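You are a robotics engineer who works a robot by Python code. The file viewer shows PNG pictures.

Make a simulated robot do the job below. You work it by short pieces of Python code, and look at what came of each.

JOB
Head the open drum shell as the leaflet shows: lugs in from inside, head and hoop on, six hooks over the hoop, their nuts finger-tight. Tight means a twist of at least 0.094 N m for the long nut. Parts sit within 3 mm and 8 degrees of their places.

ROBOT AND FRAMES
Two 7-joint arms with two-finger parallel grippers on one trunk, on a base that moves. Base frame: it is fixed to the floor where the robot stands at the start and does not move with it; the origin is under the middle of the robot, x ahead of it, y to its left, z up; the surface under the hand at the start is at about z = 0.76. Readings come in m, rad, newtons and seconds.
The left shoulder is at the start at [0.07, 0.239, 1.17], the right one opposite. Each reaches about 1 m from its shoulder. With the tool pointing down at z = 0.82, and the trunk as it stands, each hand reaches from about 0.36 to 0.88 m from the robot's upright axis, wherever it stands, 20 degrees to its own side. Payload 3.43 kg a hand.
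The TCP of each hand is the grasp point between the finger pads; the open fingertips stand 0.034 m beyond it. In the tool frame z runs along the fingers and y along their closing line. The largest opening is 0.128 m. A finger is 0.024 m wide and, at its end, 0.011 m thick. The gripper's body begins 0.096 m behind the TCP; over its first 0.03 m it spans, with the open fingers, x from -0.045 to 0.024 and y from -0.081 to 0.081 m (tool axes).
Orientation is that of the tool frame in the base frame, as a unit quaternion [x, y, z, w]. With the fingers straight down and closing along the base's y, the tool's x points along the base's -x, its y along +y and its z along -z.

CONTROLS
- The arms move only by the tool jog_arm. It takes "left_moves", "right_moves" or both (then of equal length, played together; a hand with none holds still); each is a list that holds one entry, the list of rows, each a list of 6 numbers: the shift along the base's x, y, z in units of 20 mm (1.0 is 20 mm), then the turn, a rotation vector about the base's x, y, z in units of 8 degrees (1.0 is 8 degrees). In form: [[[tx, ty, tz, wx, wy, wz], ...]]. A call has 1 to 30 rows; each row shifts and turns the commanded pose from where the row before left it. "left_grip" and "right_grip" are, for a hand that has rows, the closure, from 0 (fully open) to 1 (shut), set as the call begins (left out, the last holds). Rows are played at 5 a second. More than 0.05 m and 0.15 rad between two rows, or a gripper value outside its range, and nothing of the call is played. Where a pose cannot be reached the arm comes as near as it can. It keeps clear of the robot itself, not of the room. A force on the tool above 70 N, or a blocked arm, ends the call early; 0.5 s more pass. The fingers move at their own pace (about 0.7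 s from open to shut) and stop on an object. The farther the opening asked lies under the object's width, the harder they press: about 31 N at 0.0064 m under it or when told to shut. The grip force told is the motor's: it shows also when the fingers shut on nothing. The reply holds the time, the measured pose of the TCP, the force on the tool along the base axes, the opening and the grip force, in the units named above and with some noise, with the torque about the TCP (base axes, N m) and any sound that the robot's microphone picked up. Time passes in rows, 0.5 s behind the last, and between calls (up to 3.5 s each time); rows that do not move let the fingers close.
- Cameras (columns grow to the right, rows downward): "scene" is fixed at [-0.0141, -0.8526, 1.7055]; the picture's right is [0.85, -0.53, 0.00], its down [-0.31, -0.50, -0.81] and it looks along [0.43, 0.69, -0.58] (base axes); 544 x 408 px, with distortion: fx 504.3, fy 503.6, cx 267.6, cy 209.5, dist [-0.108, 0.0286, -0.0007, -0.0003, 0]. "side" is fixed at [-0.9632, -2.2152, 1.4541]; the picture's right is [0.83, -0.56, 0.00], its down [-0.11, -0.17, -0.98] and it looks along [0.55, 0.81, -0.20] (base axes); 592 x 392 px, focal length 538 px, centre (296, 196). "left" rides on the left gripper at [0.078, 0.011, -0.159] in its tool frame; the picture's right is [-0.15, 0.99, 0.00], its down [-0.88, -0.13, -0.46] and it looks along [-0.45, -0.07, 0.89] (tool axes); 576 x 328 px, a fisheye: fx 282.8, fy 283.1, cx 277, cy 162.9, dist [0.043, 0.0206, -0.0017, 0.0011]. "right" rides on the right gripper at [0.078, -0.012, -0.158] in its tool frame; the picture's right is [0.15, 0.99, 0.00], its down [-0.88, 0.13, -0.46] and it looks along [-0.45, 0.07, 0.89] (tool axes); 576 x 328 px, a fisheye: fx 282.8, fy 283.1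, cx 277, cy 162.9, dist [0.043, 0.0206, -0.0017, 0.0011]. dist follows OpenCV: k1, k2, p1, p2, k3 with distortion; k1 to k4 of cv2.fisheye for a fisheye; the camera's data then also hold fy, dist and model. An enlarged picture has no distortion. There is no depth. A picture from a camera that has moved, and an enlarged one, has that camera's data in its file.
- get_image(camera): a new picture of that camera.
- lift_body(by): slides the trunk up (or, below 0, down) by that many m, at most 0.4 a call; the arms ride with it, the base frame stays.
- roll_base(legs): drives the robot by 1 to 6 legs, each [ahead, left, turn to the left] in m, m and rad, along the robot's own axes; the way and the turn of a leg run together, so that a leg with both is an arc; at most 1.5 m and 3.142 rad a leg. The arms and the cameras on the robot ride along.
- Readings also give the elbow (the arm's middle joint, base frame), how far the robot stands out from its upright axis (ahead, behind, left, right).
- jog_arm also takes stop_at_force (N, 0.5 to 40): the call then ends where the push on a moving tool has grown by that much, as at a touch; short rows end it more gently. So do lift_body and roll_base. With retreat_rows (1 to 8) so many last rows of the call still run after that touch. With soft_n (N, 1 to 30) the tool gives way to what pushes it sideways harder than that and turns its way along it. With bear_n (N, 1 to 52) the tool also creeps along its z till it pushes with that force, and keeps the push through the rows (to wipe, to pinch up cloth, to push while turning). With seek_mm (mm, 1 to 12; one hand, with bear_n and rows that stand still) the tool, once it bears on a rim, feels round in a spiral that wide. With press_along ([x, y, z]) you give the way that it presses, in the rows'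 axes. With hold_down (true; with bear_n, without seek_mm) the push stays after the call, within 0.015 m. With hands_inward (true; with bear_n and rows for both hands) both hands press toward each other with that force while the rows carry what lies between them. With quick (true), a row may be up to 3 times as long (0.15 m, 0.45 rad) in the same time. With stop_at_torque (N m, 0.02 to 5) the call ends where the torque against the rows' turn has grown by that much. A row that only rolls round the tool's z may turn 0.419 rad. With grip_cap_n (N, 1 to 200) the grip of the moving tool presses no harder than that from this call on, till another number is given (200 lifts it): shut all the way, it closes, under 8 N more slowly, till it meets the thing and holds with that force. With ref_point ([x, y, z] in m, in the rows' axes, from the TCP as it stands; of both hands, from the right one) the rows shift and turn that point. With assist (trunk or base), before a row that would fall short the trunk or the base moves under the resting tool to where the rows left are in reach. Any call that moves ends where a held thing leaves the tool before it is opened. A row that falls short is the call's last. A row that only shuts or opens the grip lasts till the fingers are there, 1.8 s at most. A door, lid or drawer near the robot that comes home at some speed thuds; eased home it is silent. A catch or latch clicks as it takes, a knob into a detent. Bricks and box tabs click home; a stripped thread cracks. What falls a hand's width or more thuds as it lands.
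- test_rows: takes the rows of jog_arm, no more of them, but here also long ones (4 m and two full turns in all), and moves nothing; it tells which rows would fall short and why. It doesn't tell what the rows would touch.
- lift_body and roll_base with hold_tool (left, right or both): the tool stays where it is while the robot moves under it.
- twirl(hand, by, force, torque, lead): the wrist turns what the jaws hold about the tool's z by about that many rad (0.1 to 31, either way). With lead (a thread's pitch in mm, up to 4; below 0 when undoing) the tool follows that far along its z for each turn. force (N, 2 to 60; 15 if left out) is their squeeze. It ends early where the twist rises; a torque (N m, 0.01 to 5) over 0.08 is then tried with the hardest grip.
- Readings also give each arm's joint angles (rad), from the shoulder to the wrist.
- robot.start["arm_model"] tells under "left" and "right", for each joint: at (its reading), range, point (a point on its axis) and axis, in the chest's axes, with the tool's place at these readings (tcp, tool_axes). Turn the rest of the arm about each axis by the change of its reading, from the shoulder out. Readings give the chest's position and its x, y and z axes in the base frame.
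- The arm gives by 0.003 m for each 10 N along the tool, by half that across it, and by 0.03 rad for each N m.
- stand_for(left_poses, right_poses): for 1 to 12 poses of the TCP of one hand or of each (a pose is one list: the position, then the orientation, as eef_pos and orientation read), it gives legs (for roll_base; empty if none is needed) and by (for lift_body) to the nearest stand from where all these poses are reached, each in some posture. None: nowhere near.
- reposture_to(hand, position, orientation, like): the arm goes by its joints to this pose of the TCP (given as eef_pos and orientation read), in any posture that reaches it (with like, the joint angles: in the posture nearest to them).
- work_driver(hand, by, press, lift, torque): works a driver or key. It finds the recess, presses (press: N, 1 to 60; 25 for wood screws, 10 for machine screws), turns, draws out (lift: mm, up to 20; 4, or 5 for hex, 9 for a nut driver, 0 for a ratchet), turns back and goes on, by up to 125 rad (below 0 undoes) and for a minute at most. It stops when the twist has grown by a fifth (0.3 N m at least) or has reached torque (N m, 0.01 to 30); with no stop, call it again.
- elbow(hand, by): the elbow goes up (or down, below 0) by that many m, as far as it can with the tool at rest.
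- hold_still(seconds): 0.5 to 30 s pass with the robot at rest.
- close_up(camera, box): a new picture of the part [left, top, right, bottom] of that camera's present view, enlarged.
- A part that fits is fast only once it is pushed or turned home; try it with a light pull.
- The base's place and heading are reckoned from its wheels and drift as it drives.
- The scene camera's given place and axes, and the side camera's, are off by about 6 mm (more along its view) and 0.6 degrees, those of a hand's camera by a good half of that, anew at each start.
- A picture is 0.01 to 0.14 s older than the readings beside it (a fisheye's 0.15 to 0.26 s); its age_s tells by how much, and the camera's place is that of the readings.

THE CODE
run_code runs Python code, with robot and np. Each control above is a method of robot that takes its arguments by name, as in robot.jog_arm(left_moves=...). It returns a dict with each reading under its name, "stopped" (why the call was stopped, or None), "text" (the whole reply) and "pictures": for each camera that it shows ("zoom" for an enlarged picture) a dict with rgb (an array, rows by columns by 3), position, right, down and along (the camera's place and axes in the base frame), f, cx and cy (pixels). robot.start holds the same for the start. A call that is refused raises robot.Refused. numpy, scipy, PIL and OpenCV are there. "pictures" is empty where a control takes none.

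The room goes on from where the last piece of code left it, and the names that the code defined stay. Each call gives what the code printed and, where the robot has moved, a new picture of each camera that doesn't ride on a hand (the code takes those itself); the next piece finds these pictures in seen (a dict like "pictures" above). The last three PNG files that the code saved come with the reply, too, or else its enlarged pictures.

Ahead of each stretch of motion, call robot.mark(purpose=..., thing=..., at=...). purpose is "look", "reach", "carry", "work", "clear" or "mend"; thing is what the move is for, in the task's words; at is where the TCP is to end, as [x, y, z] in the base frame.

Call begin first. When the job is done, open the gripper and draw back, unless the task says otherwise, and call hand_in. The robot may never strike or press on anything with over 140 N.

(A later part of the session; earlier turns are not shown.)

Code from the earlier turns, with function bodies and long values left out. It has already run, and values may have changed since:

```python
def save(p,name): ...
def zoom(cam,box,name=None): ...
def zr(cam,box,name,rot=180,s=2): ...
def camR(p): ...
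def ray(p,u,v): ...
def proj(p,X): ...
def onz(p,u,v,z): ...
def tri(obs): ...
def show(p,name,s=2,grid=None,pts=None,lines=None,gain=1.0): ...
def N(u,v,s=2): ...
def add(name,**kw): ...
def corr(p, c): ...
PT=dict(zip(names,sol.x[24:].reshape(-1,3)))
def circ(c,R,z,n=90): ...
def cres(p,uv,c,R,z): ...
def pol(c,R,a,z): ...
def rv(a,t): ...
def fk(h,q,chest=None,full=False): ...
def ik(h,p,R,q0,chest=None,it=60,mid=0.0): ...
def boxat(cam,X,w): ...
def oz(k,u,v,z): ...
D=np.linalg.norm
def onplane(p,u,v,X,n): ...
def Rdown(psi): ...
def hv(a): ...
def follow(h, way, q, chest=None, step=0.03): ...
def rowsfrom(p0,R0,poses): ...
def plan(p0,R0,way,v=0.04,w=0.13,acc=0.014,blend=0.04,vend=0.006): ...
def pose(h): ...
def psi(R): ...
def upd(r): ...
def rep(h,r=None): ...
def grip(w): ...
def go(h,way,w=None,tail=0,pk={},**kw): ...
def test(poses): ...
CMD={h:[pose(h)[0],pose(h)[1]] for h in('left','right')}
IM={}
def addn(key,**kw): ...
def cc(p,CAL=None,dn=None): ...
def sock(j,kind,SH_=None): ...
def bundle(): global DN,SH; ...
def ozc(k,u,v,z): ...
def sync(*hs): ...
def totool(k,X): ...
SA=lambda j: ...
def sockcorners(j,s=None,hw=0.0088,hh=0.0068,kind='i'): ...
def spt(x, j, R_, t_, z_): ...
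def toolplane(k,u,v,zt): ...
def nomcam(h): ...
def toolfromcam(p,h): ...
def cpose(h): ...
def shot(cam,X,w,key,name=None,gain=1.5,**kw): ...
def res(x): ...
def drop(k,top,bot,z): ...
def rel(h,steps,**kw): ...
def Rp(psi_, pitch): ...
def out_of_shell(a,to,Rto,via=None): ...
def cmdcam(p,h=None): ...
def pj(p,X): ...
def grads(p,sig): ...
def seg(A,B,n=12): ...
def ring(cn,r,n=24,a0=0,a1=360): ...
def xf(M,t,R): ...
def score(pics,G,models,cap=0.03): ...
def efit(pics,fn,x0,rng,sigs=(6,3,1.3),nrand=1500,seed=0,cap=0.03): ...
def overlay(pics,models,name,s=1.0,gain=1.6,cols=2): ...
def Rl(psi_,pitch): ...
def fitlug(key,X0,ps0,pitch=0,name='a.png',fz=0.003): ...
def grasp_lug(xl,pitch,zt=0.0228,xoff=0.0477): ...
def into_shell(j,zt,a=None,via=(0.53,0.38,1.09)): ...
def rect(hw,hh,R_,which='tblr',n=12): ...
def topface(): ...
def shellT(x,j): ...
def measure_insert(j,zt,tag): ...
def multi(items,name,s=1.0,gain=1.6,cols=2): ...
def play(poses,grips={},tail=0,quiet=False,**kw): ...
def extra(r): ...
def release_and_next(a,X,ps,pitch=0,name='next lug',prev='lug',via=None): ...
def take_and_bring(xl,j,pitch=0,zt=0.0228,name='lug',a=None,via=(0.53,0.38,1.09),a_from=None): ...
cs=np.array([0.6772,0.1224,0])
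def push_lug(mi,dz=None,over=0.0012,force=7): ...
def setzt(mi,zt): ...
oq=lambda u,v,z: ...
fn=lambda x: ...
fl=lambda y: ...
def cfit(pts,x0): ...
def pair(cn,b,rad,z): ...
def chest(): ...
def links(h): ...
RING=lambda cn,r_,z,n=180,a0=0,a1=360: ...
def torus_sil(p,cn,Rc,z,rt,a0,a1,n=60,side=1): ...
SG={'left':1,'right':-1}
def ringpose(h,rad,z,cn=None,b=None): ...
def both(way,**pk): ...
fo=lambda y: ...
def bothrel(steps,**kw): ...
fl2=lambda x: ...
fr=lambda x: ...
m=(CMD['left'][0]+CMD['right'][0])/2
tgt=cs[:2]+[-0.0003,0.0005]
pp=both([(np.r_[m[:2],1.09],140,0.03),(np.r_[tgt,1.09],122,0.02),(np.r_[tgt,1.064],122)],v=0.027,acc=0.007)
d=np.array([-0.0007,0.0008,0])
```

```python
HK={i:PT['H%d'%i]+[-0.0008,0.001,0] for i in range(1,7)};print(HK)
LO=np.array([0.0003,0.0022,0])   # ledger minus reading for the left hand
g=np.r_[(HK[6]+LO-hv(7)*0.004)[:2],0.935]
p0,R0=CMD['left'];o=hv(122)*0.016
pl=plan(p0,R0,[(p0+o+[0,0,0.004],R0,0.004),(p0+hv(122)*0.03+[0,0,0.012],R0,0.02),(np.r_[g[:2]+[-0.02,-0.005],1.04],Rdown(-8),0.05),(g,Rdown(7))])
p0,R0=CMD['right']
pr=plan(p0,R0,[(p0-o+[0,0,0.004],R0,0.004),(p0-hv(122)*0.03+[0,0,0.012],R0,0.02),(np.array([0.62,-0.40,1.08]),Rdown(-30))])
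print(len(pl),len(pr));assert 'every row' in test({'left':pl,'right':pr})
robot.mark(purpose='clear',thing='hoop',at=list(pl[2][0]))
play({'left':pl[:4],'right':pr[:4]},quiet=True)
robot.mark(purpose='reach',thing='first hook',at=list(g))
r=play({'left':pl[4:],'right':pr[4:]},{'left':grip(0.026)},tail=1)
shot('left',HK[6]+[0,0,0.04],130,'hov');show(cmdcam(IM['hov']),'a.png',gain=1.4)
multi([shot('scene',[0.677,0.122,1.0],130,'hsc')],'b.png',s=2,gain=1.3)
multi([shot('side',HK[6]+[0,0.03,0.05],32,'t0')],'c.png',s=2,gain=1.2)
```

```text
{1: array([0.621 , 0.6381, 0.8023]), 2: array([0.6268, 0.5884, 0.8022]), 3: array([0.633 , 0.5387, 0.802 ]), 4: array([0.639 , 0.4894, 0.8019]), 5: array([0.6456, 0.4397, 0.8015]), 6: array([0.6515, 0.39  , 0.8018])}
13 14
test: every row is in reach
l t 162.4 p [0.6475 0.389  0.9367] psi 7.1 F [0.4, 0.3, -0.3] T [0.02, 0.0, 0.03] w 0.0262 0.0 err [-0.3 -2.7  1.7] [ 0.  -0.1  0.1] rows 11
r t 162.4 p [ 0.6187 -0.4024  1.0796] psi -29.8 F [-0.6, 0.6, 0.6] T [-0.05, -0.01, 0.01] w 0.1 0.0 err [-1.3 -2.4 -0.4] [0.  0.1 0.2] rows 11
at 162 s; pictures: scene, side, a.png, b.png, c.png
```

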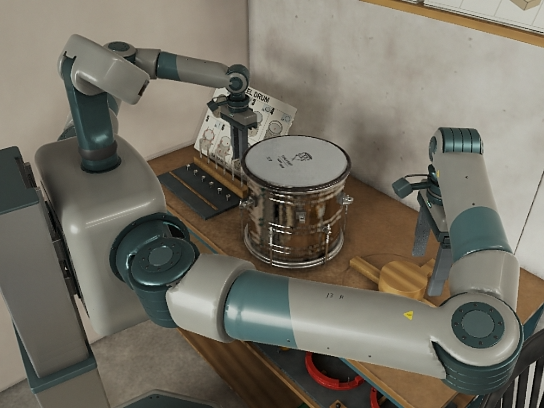

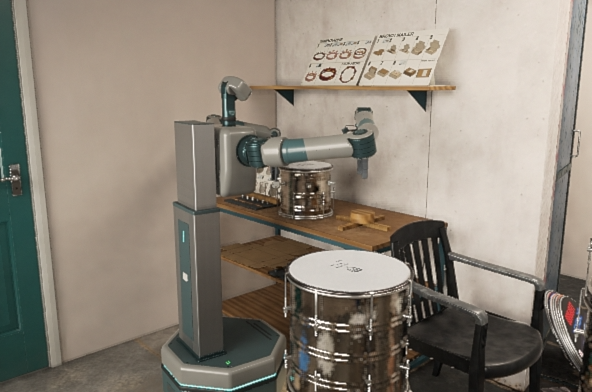

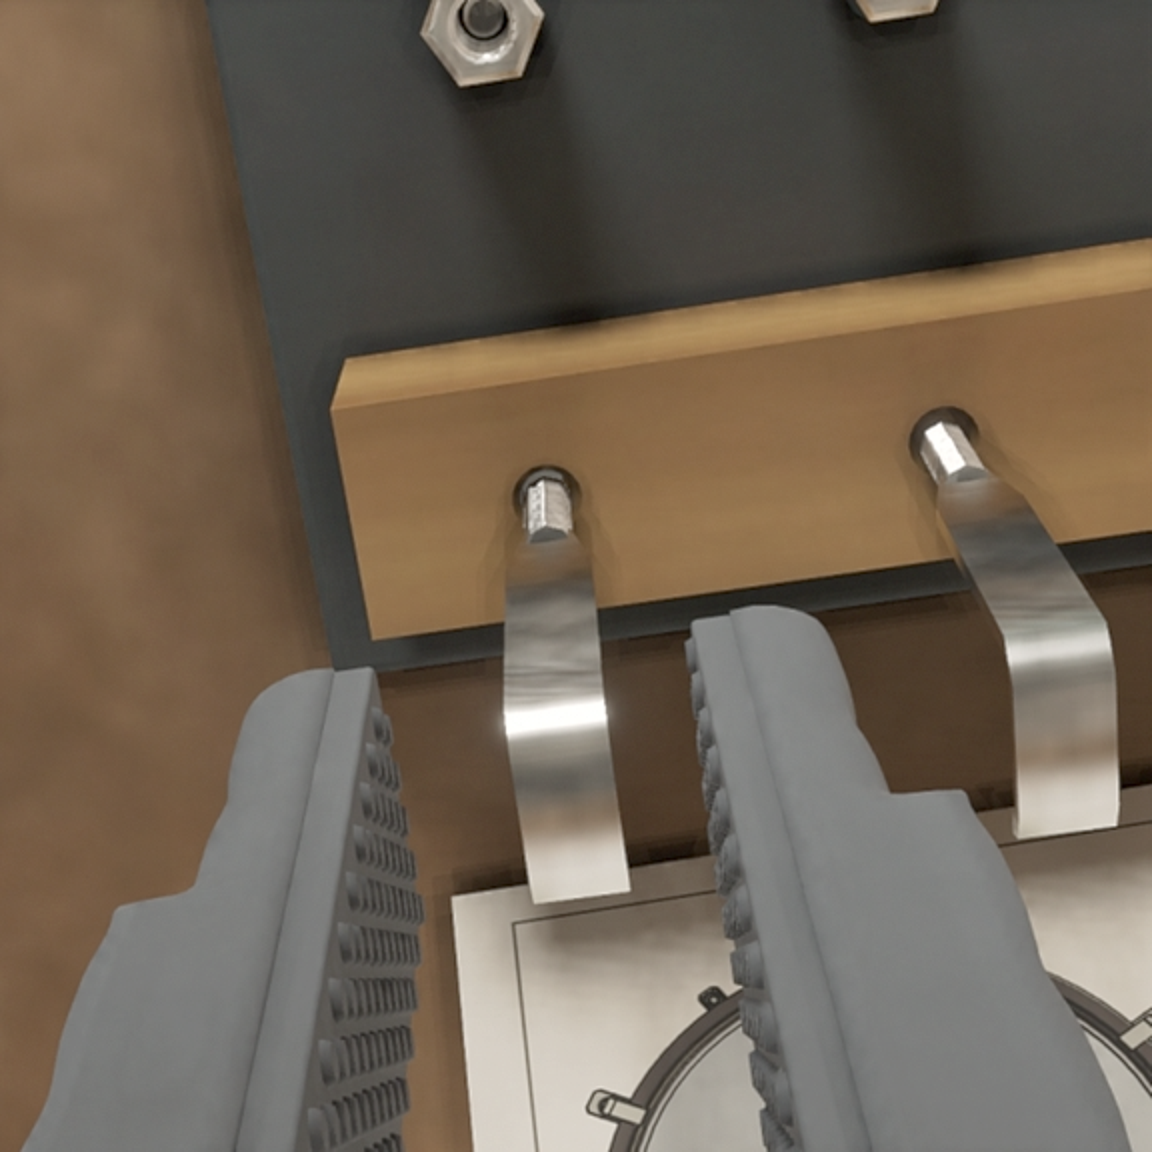

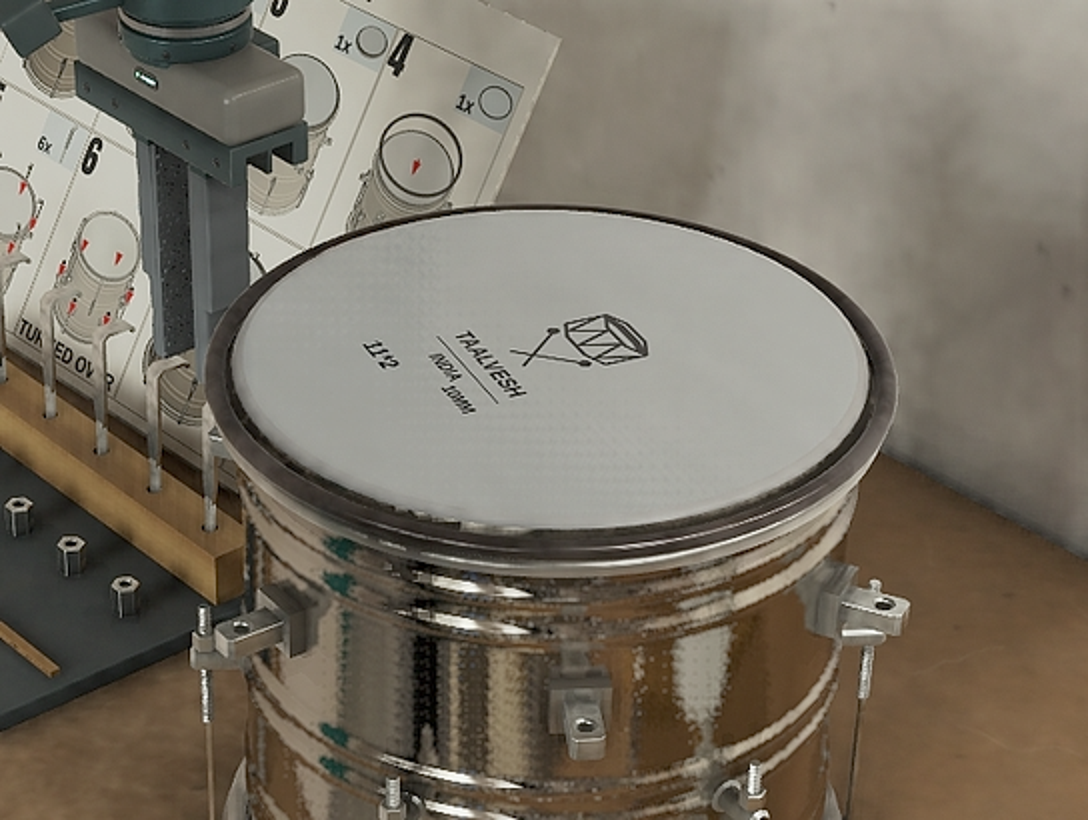

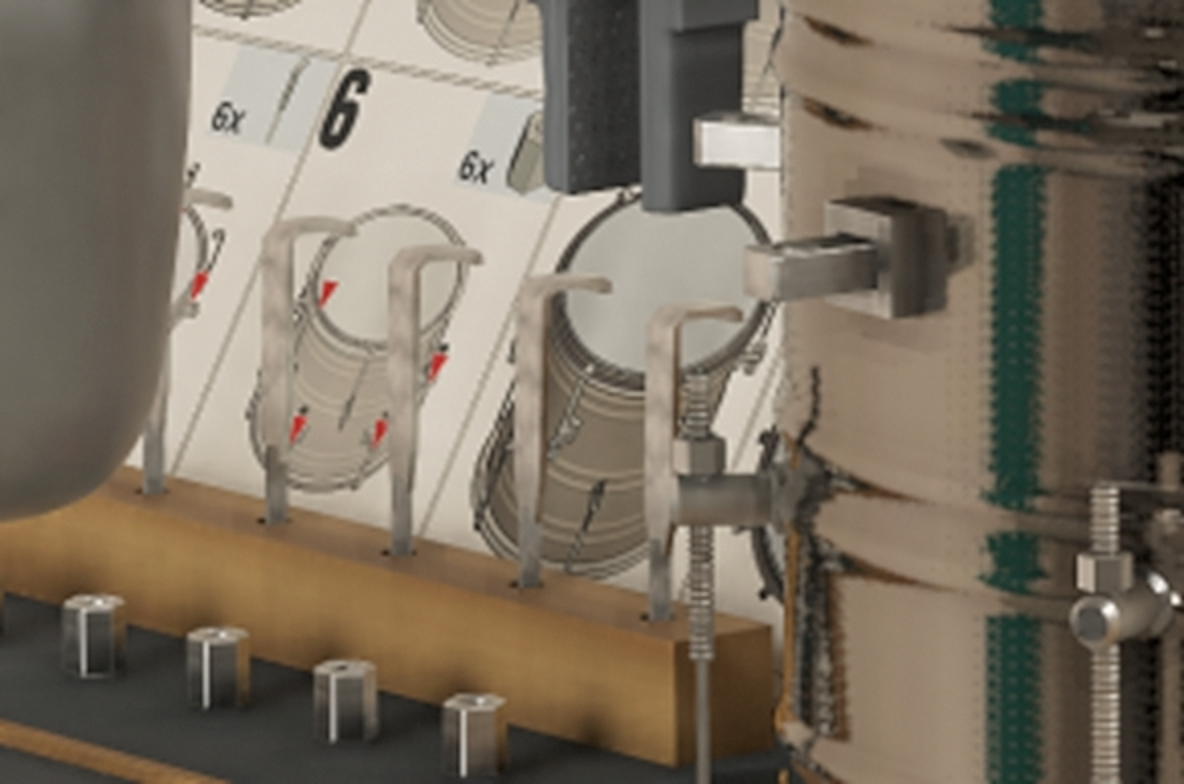

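```python
q=cmdcam(IM['hov']);oq=lambda u,v,z:onz(q,*N(u,v),z)
qd=cc(IM['t0']);qd['position']=qd['position']+LO
for nm,a_,b_ in [('H6 hole',(547,496),(657,617)),('H6 claw end',(582,898),(735,316)),('H6 bend',(556,713),(662,318)),('H5 hole',(944,439),(527,584)),('H5 claw end',(1066,833),(603,285)),('H5 bend',(1058,655),(532,288))]:
    X,e=tri([(q,)+N(*a_),(qd,)+N(*b_)]);print(nm,X,e,(Rdown(7).T@(X-CMD['left'][0])*1000).round(1))
a_,b_=oq(533,904,0.873),oq(631,891,0.873);print('width',D(a_-b_),np.degrees(np.arctan2(*(b_-a_)[1::-1])))
a2,b2=oq(508,745,0.873),oq(610,735,0.873);d=(a_+b_-a2-b2);print(D(a2-b2),np.degrees(np.arctan2(d[1],d[0])))
print('rod dia',D(oq(524,515,.808)-oq(571,510,.808)),'hole',D(oq(513,498,.802)-oq(581,494,.802)))
multi([shot('scene',HK[4]+[0,0,0.05],45,'t1')],'c.png',s=2,gain=1.2)
```

```text
H6 hole [0.6514 0.3916 0.8014] [0.0017, 0.0017] [ -3.6  -0.5 133.6]
H6 claw end [0.6755 0.3939 0.8707] [0.0019, 0.0019] [-27.8  -1.2  64.3]
H6 bend [0.654  0.3917 0.8732] [0.0016, 0.0016] [-6.2 -0.8 61.8]
H5 hole [0.6454 0.4409 0.8018] [0.0016, 0.0016] [ -3.6  49.1 133.2]
H5 claw end [0.6691 0.4432 0.8716] [0.0018, 0.0018] [-27.5  48.6  63.4]
H5 bend [0.6486 0.4408 0.8738] [0.001, 0.001] [-6.8 48.6 61.2]
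width 0.010120290088418494 96.7487112175416
0.010151207652247484 6.762487776138619
rod dia 0.005796001267540289 hole 0.00850311408429848
at 162 s; pictures: c.png
```

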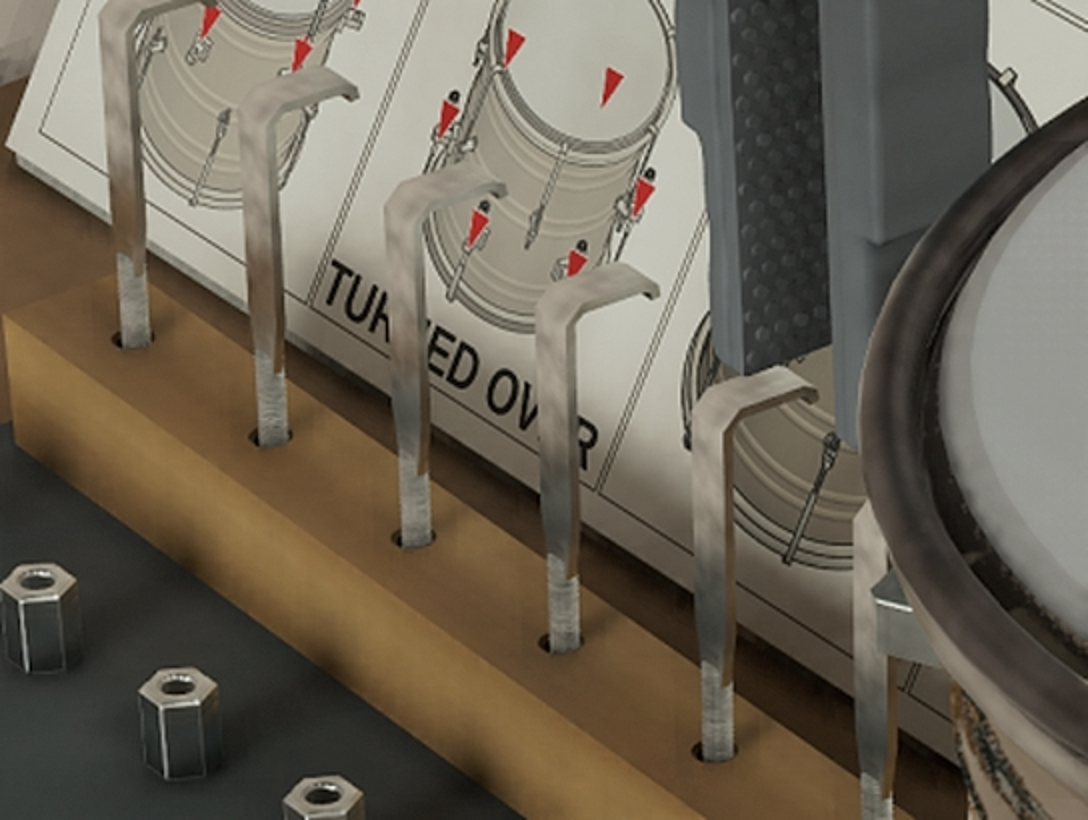

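```python
g=np.array([0.6543,0.3917,0.889])-hv(7)*0.0035;Rg=Rp(6.8,1.6)
robot.mark(purpose='reach',thing='first hook',at=list(g))
go('left',[(g,Rg)],pk=dict(v=0.02,acc=0.01))
r=play({'left':[(g,Rg)]},{'left':1.0})
multi([shot('left',HK[6]+[0,0,0.05],110,'t0')],'b.png',s=1.3)
assert 0.007<r['left_gripper_width']<0.012
csl=np.array([0.6772,0.1218,0])+LO     # shell centre in the left ledger
A0=181.9;RH=0.1595
def hookhover(j,z=1.079): a=A0+60*j;return np.r_[(csl+hv(a)*(RH+0.0035))[:2],z]
up=g-Rg[:,2]*0.045
way=[(up,Rg,0.012),(np.array([0.56,0.33,1.085]),Rdown(4),0.06),(hookhover(0,1.09)+[-0.004,0.004,0],Rdown(A0-180),0.01),(hookhover(0,1.082),Rdown(A0-180))]
pp={'left':plan(*CMD['left'],way)};assert 'every row' in test(pp)
for p_,R_ in pp['left']: print(p_.round(3),round(D((p_-csl)[:2]),3))
```

```text
l t 163.7 p [0.6507 0.3884 0.8912] psi 7.2 F [0.7, 0.3, 0.7] T [-0.02, -0.01, -0.02] w 0.0262 0.1 err [-0.1 -2.9  2.2] [0.1 0.  0.4] rows 4
l t 164.5 p [0.6504 0.3887 0.891 ] psi 7.3 F [0.11, 0.44, 0.13] T [0.11, -0.01, 0.02] w 0.0092 30.8 err [-0.4 -2.6  2. ] [0.2 0.  0.5] rows 1
test: every row is in reach
[0.651 0.391 0.903] 0.269
[0.651 0.391 0.93 ] 0.268
[0.635 0.38  0.962] 0.26
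[0.616 0.368 0.993] 0.251
[0.597 0.355 1.024] 0.244
[0.579 0.341 1.054] 0.238
[0.561 0.315 1.076] 0.224
[0.548 0.281 1.086] 0.203
[0.539 0.244 1.087] 0.183
[0.531 0.206 1.088] 0.168
[0.522 0.171 1.089] 0.162
[0.515 0.143 1.09 ] 0.163
[0.511 0.124 1.089] 0.166
[0.515 0.119 1.082] 0.163
at 165 s; pictures: scene, side, b.png
```

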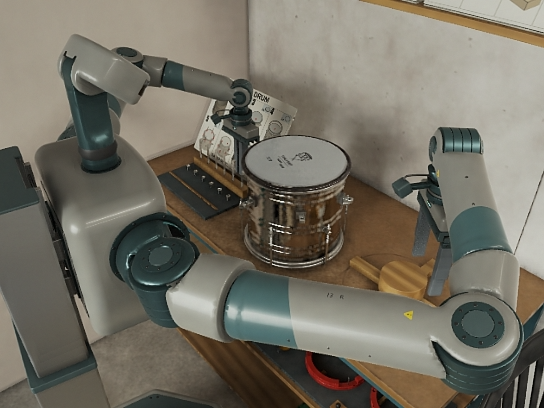

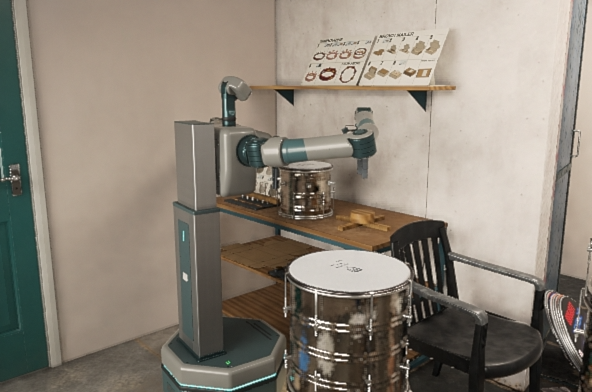

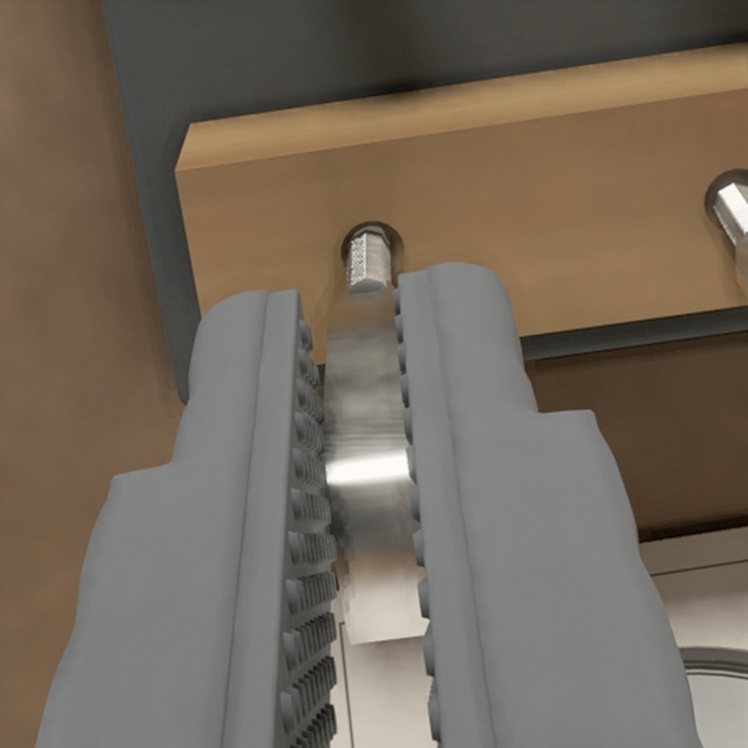

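```python
way=[(up,Rg,0.012),(np.array([0.55,0.33,1.085]),Rdown(4),0.06),(np.r_[(csl+hv(168)*0.19)[:2],1.088],Rdown(2),0.03),(hookhover(0,1.084),Rdown(A0-180))]
pp={'left':plan(*CMD['left'],way)}
robot.mark(purpose='carry',thing='first hook',at=list(way[-1][0]))
r=play(pp,tail=2)
Xh=csl+hv(A0)*RH+[0,0,0.947]
shot('left',Xh+[0,0,0.02],80,'k0');show(cmdcam(IM['k0']),'a.png',gain=1.4)
shot('scene',Xh+[0,0,0.05],60,'k1');show(cc(IM['k1']),'b.png',gain=1.3)
shot('side',Xh+[0,0,0.05],32,'k2');show(cc(IM['k2']),'c.png',gain=1.2)
```

```text
l t 168.6 p [0.5152 0.1159 1.0866] psi 2.3 F [0.09, -0.04, -0.42] T [0.0, 0.02, 0.04] w 0.0092 30.6 err [ 0.6 -2.7  2.6] [ 0.  -0.1  0.4] rows 16
at 169 s; pictures: scene, side, a.png, b.png, c.png
```

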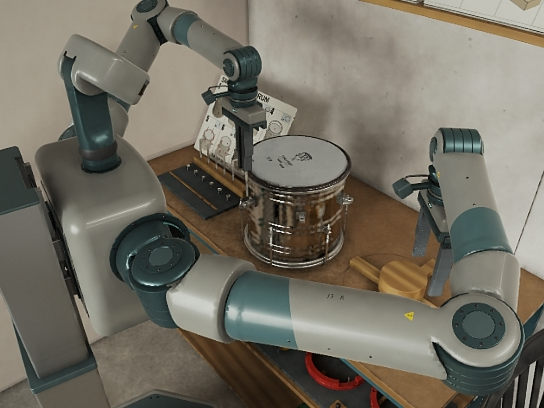

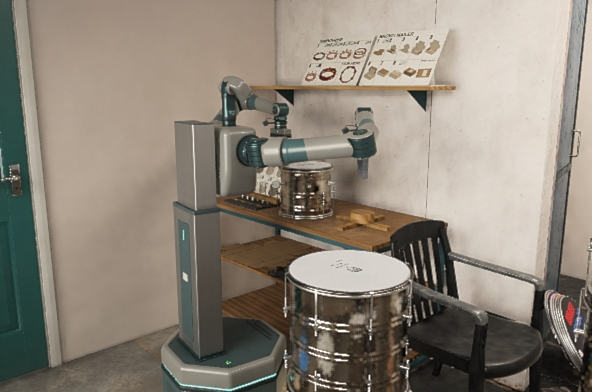

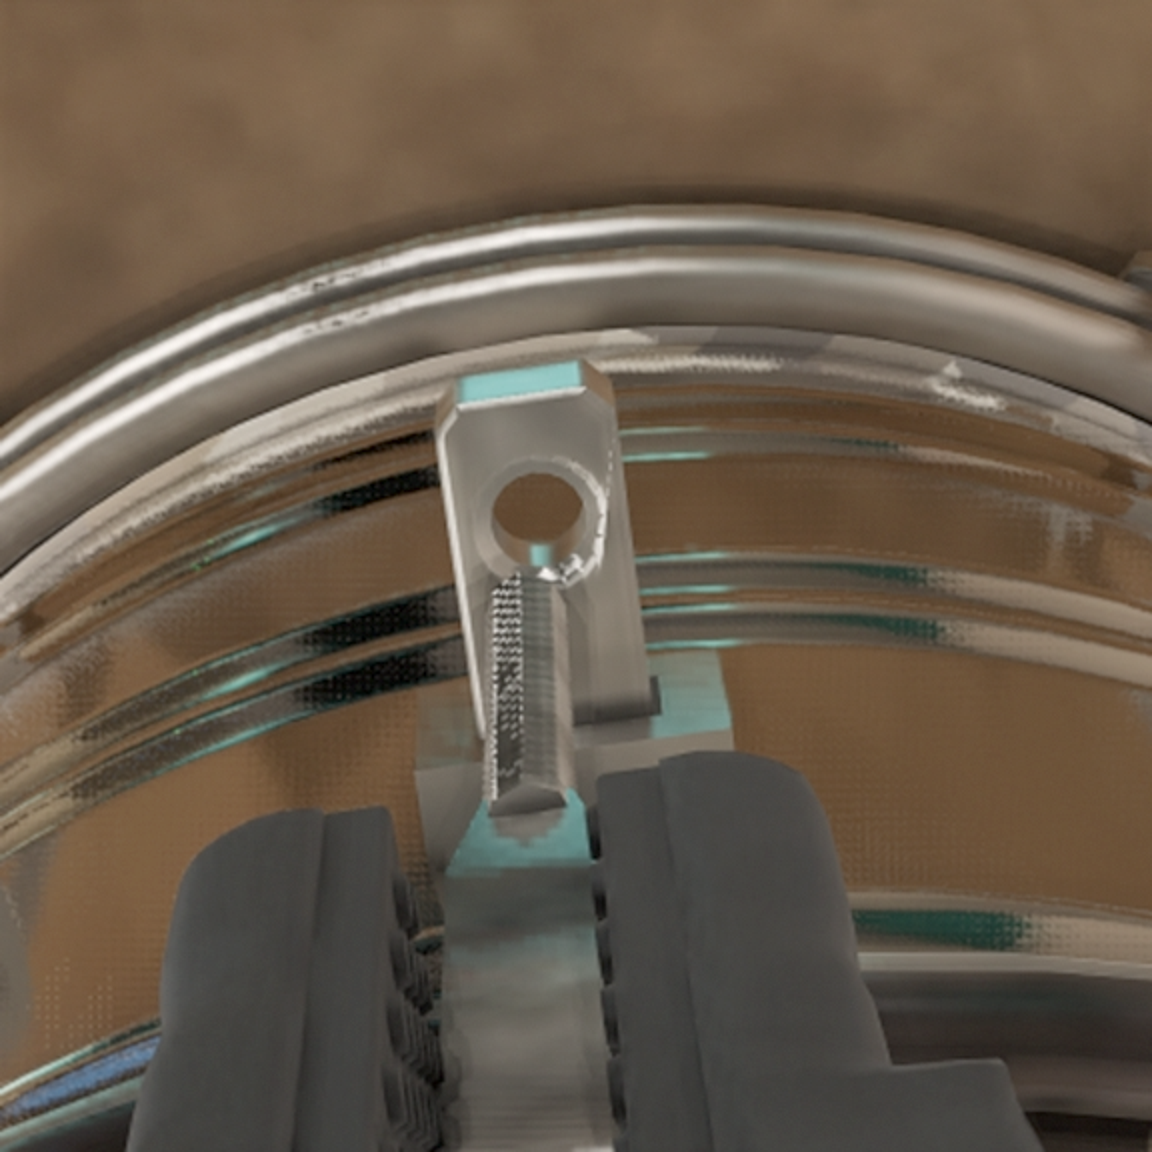

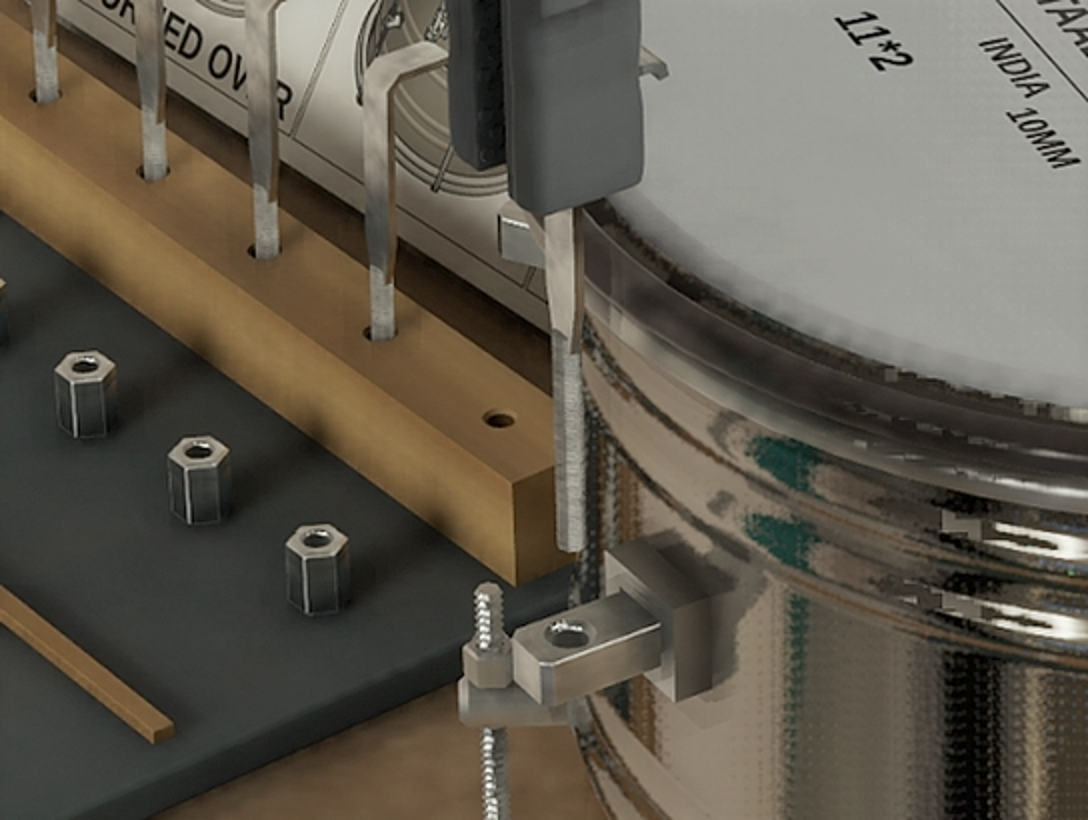

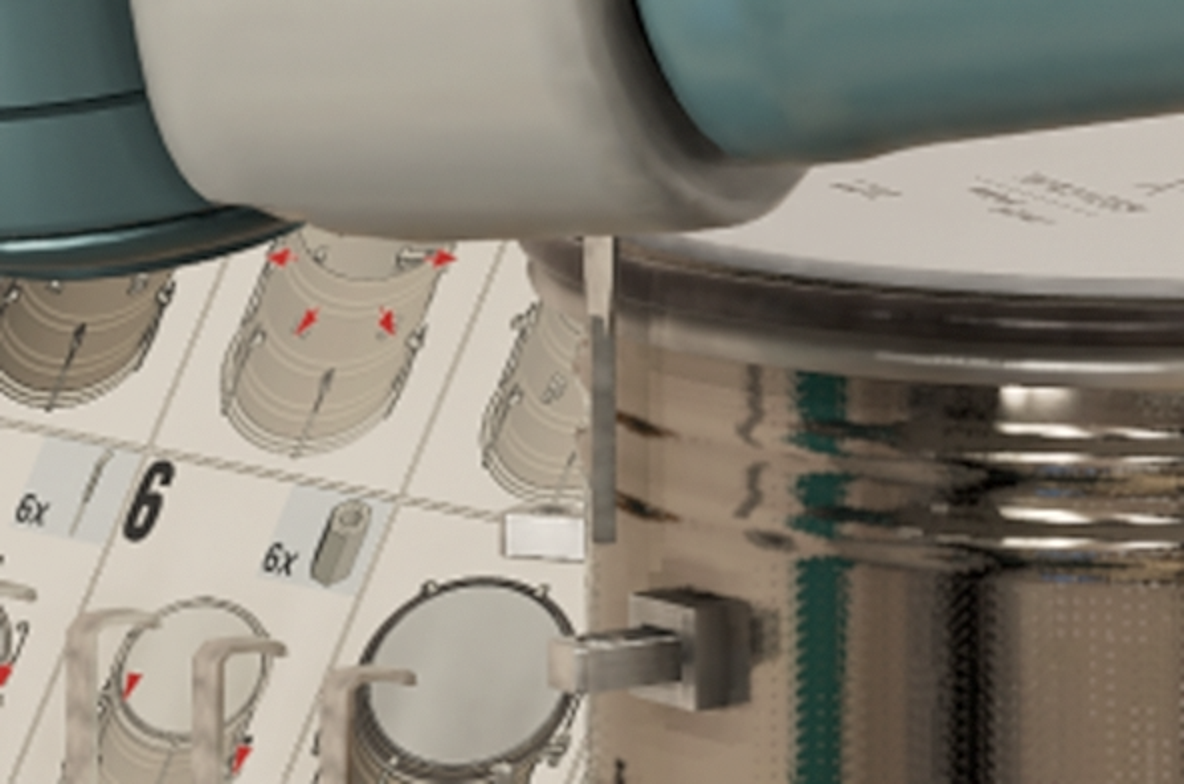

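```python
q0=cc(IM['k0']);q1=cc(IM['k1']);q2=cc(IM['k2'])
hole,e=tri([(q0,)+N(538,520),(q1,)+N(568,633)]);print('hole',hole,e,totool('k0',hole)*1000)
tip,e=tri([(q0,)+N(530,610),(q1,)+N(570,545)]);print('tip',tip,e,totool('k0',tip)*1000)
print('side: tip',onplane(q2,*N(605,541),tip,q2['along']),'hole',onplane(q2,*N(601,640),hole,q2['along']))
print('shoulder',tri([(q0,)+N(528,806),(q1,)+N(565,345)]),totool('k0',tri([(q0,)+N(528,806),(q1,)+N(565,345)])[0])*1000)
print('hole on z',totool('k0',onz(q0,*N(538,520),0.947))*1000,IM['k0']['tcp'])
```

```text
hole [0.5185 0.1166 0.9457] [0.0008, 0.0008] [ -3.4526   1.8812 141.9322]
tip [0.5194 0.1156 0.9667] [0.0006, 0.0006] [ -4.2805   0.8793 120.9691]
side: tip [0.5208 0.1148 0.9673] hole [0.52   0.1156 0.9458]
shoulder (array([0.519 , 0.1147, 1.0126]), [0.0008, 0.0008]) [-3.9494  0.0711 75.0314]
hole on z [ -2.3185   2.2016 140.6276] [0.5151 0.1144 1.0876]
at 169 s; pictures: none, as the robot has not moved
```

```python
def lower_hook(d,depth=0.047,gap=0.021,force=3.5):
    zs_=[0.004,0.009]+[z for z in(0.014,) if z<gap-0.004]+[gap-0.003,gap,gap+0.003,gap+0.006]
    while zs_[-1]<depth-0.009: zs_.append(zs_[-1]+0.005)
    zs_+=[depth-0.004,depth-0.002,depth,depth]
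    z0=pose('left')[0][2]
    robot.mark(purpose='carry',thing='hook',at=list(CMD['left'][0]+d-[0,0,depth]))
    r=rel('left',[d*(0.7 if i==0 else 1)-[0,0,z] for i,z in enumerate(zs_)],stop_at_force=force)
    print('sank',z0-pose('left')[0][2]);return r
r=lower_hook(np.array([-0.0008,0.001,0]))
shot('left',Xh+[0,0,0.07],90,'k0');shot('scene',Xh+[0,0,0.04],55,'k1');shot('side',Xh+[0,0,0.03],32,'k2')
multi([IM['k0'],IM['k1'],IM['k2']],'a.png',s=1.3,gain=1.3)
```

```text
l t 171.8 p [0.5143 0.1167 1.0442] psi 2.3 F [-0.1, 0.0, 0.1] T [0.03, 0.01, -0.02] w 0.0092 31.3 err [ 0.5 -2.9  7.2] [0.  0.  0.4] rows 14
  >> stopped in row 14 (left hand): the force on the tool changed by as much as was asked; the commanded pose now lies on the row's line, as far along as the tool got
sank 0.04239999999999999
at 172 s; pictures: scene, side, a.png
```

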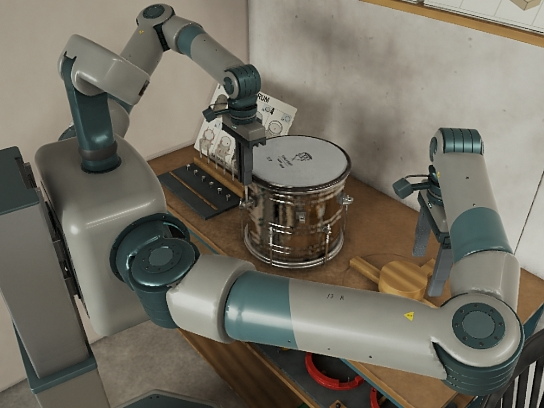

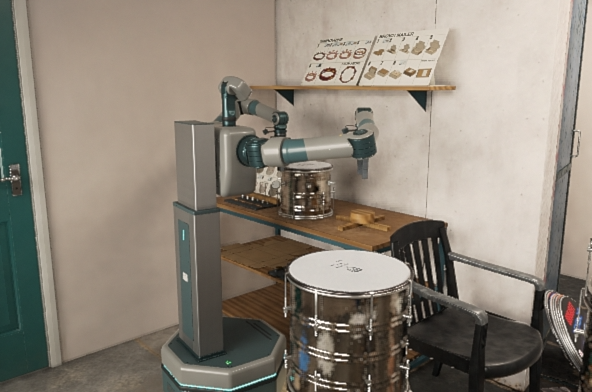

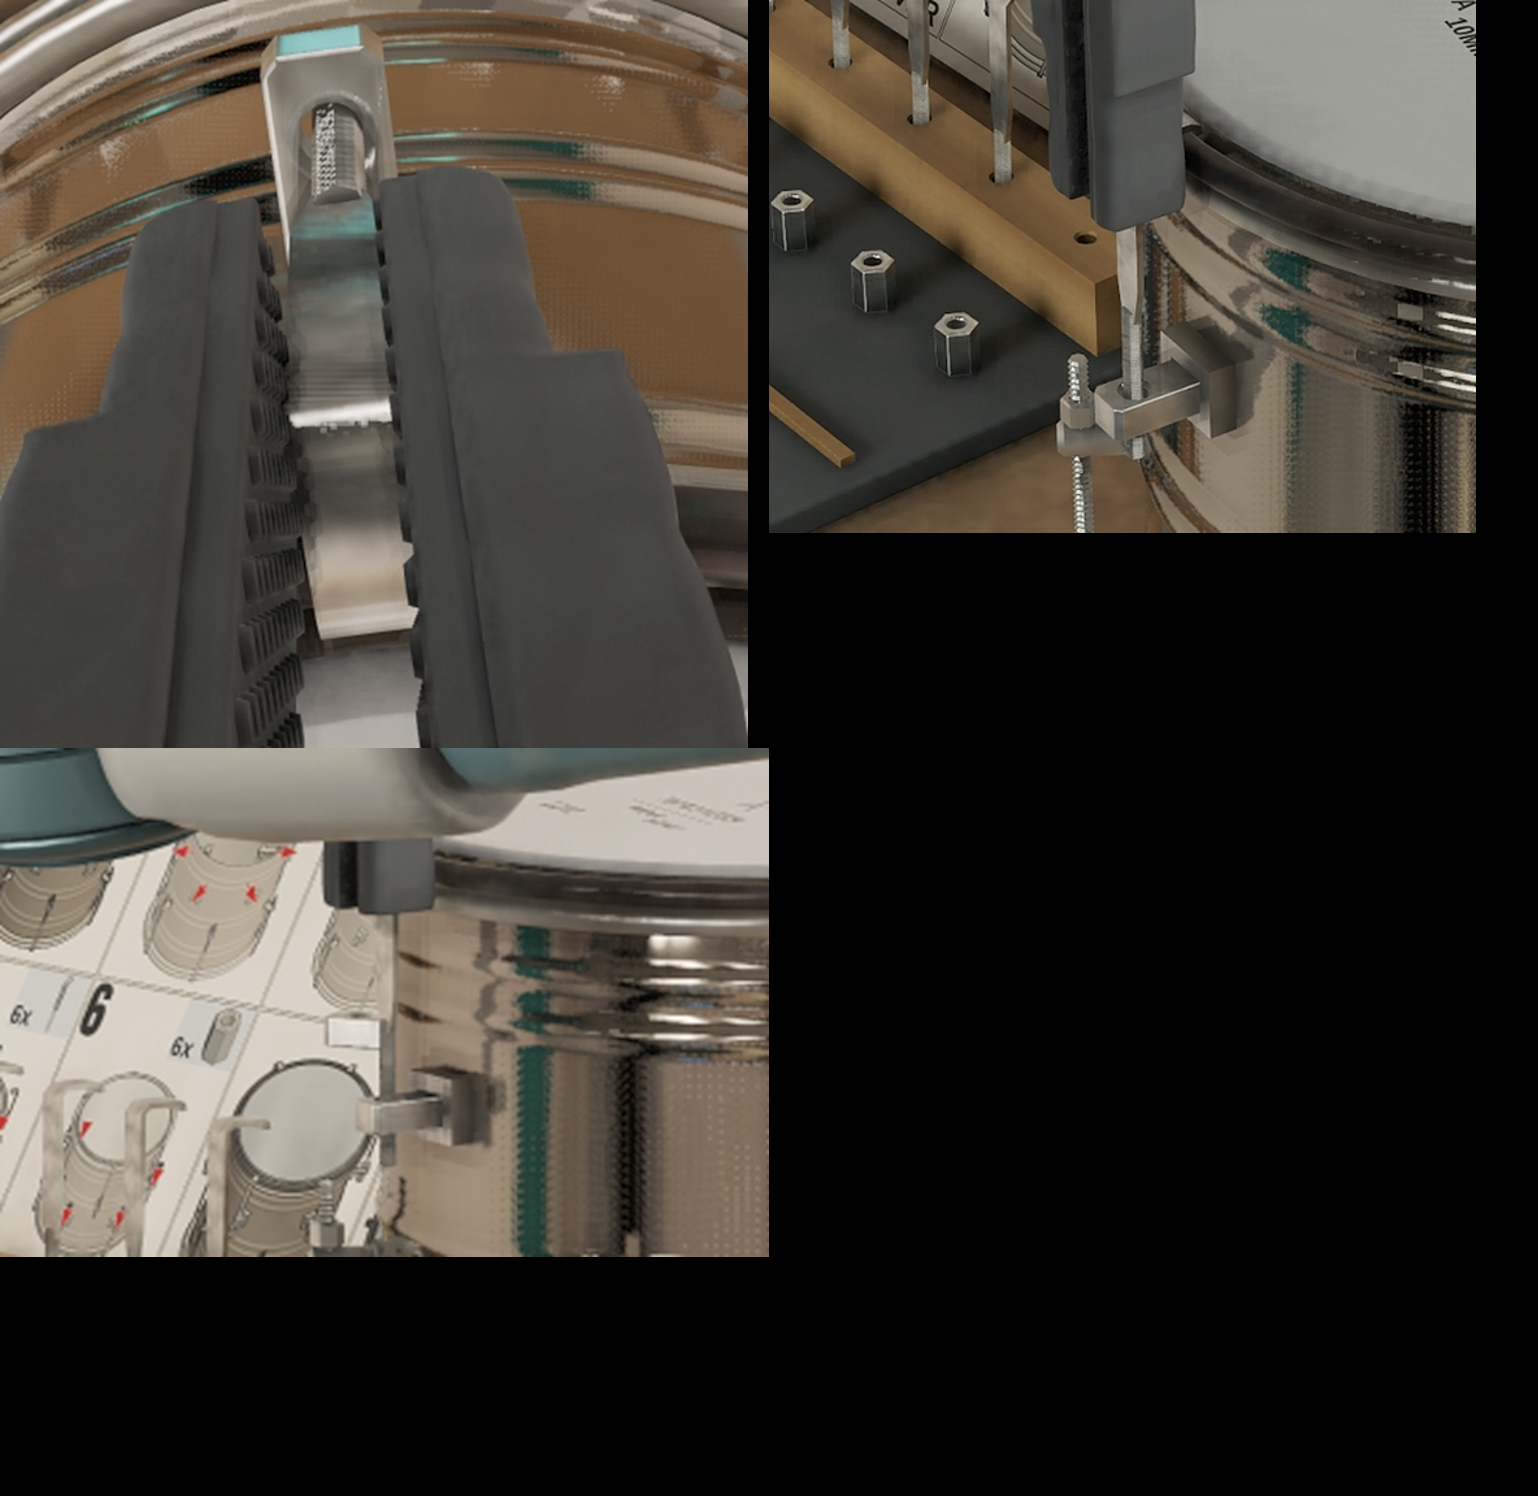

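```python
CLAW=np.r_[seg((0.003,0.00505,0),(0.019,0.00505,0),16),seg((0.003,-0.00505,0),(0.019,-0.00505,0),16),seg((0.0215,-0.005,-0.0022),(0.0215,0.005,-0.0022),12),seg((-0.0012,0.00505,-0.005),(-0.0015,0.00505,-0.03),8),seg((-0.0012,-0.00505,-0.005),(-0.0015,-0.00505,-0.03),8)]
def ledger_off(h='left'): return CMD[h][0]-(pose(h)[0]+cpose(h)[0])/2
def next_hook(i,j_prev,via=[],name='hook'):
    global LO
    LO=ledger_off();a=A0+60*j_prev
    robot.mark(purpose='clear',thing='hook',at=list(CMD['left'][0]+[0,0,0.04]))
    play({'left':[tuple(CMD['left'])]},{'left':grip(0.026)},quiet=True)
    p0,R0=CMD['left'];g=np.r_[(HK[i]+LO-hv(7)*0.001)[:2],0.936+LO[2]]
    way=[(p0+hv(a)*0.004+[0,0,0.045],R0,0.02)]+via+[(g+[-0.005,0,0.05],Rdown(7),0.03),(g,Rdown(7))]
    pp={'left':plan(p0,R0,way)};assert 'every row' in test(pp)
    robot.mark(purpose='reach',thing=name,at=list(g))
    play(pp,tail=1);LO=ledger_off()
    shot('left',HK[i]+[0,0,0.055],100,'hov');q=cmdcam(IM['hov'])
    fn=lambda x:[xf(CLAW,np.array([x[0],x[1],0.8738+LO[2]]),Rl(x[2],0))]
    X0=HK[i]+LO+hv(7)*0.0025
    x,s=efit([q],fn,[X0[0],X0[1],7],[.004,.004,14],sigs=(4,2,1.2),nrand=1000)
    lean=np.degrees((np.r_[x[:2],0]-HK[i]-LO)[:2]/0.072)
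    print('hook',x,round(s,2),'lean',lean,'LO',LO)
    sp=cc(shot('scene',cs+hv(a)*0.155+[0,0,0.98],60,'k1'))
    overlay([q,sp],fn(x)+[None],'a.png',s=1.2,gain=1.3);return x
xh=next_hook(5,0,[(np.array([0.56,0.31,1.085]),Rdown(5),0.06)],'second hook')
```

```text
test: every row is in reach
l t 176.2 p [0.6426 0.4406 0.935 ] psi 7.1 F [0.2, -0.4, -0.6] T [0.0, -0.01, -0.01] w 0.0262 0.1 err [-1.5 -2.2 -1.5] [-0.1 -0.1  0.1] rows 15
hook [0.6465 0.4414 6.2357] 2.24 lean [0.5367 0.0823] LO [0.0002 0.0017 0.0014]
at 176 s; pictures: scene, side, a.png
```

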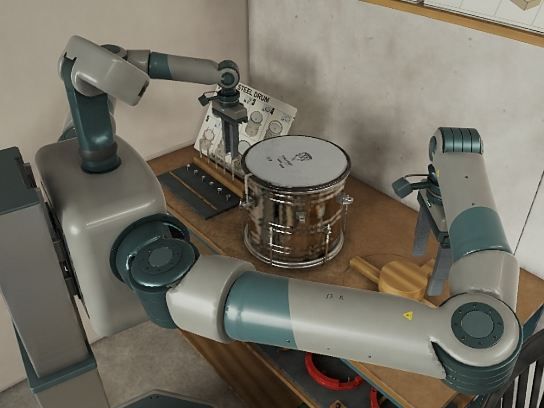

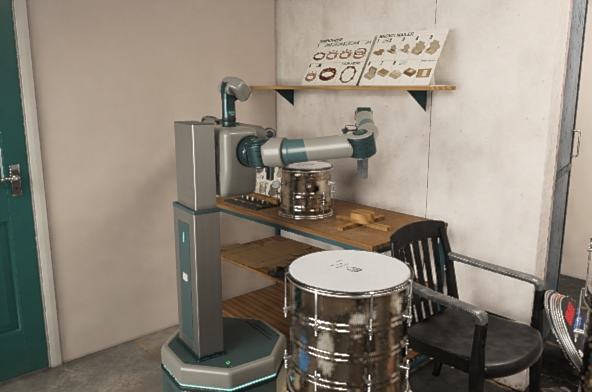

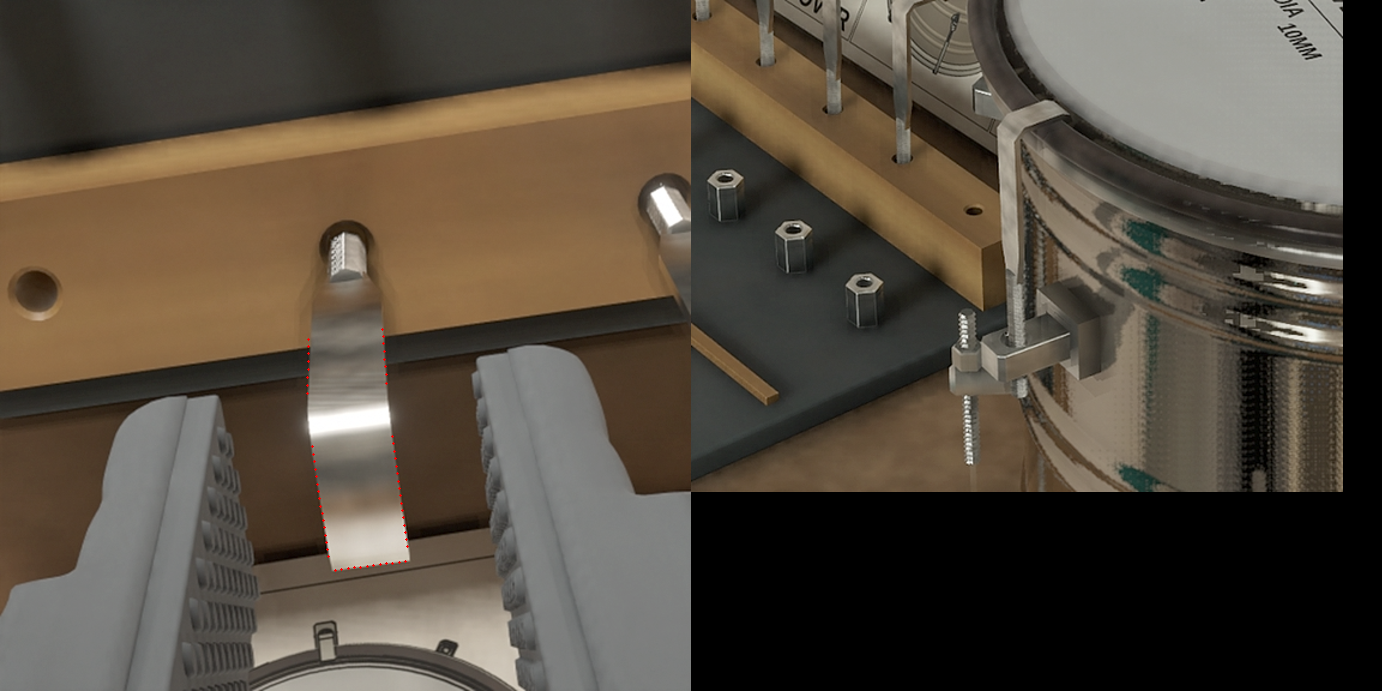

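```python
cs0=np.array([0.6775,0.1215,0])
def take_hook(xh,j,a_t=None,name='hook',via=None,flip=False):
    global LO
    g=np.r_[(np.r_[xh[:2],0]-hv(xh[2])*0.0032)[:2],0.891+LO[2]];Rg=Rp(xh[2],1.3)
    a=A0+60*j;a_t=a-180 if a_t is None else a_t
    end=np.r_[(cs0+LO+hv(a)*(RH+0.004))[:2],1.081+LO[2]];top=np.r_[(end+hv(a)*0.012)[:2],1.168]
    up=g-Rg[:,2]*0.045
    if via is None: via=[(np.r_[g[:2]+[-0.01,-0.06],1.168],Rdown(xh[2]+(a_t-xh[2])*0.4),0.05),(top,Rdown(a_t),0.03)]
    else: via=via(g,top,a_t)
    ps=plan(g,Rg,[(up,Rg,0.012)]+via+[(end,Rdown(a_t))])
    assert 'every row' in test({'left':[(g,Rg)]+ps+[(end-[0,0,0.045],Rdown(a_t))]})
    for p_,R_ in ps:
        rr=D((p_-cs0)[:2]); assert rr>0.159 or p_[2]>1.158,(p_,rr)
    robot.mark(purpose='reach',thing=name,at=list(g))
    go('left',[(g,Rg)],pk=dict(v=0.02,acc=0.01),quiet=True)
    r=play({'left':[(g,Rg)]},{'left':1.0});zg=(pose('left')[0][2]+cpose('left')[0][2])/2
    assert 0.007<r['left_gripper_width']<0.012
    robot.mark(purpose='carry',thing=name,at=list(end))
    play({'left':ps},tail=2);LO=ledger_off()
    Xh=cs0+hv(a)*RH+[0,0,0.947]
    shot('left',Xh+[0,0,0.012],60,'k0');show(cc(IM['k0']),'a.png',gain=1.5)
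    shot('scene',Xh+[0,0,0.02],40,'k1');shot('side',Xh+[0,0,0.02],30,'k2');multi([IM['k1'],IM['k2']],'b.png',gain=1.3)
    print('grip z',zg);return zg
zg=take_hook(xh,1,name='second hook')
```

```text
test: every row is in reach
l t 178.2 p [0.6434 0.4381 0.8926] psi 6.7 F [-0.52, 0.18, 0.12] T [0.08, -0.01, 0.04] w 0.0093 31.0 err [ 0.1 -3.   0.2] [-0.  -0.3  0.4] rows 1
l t 183.8 p [ 0.6013 -0.0233  1.0832] psi 62.4 F [-0.07, -0.04, -0.37] T [-0.02, 0.02, 0.01] w 0.0093 31.1 err [ 0.6 -2.2  0.8] [ 0.3 -0.1  0.5] rows 24
grip z 0.8926468886870622
at 184 s; pictures: scene, side, a.png, b.png
```

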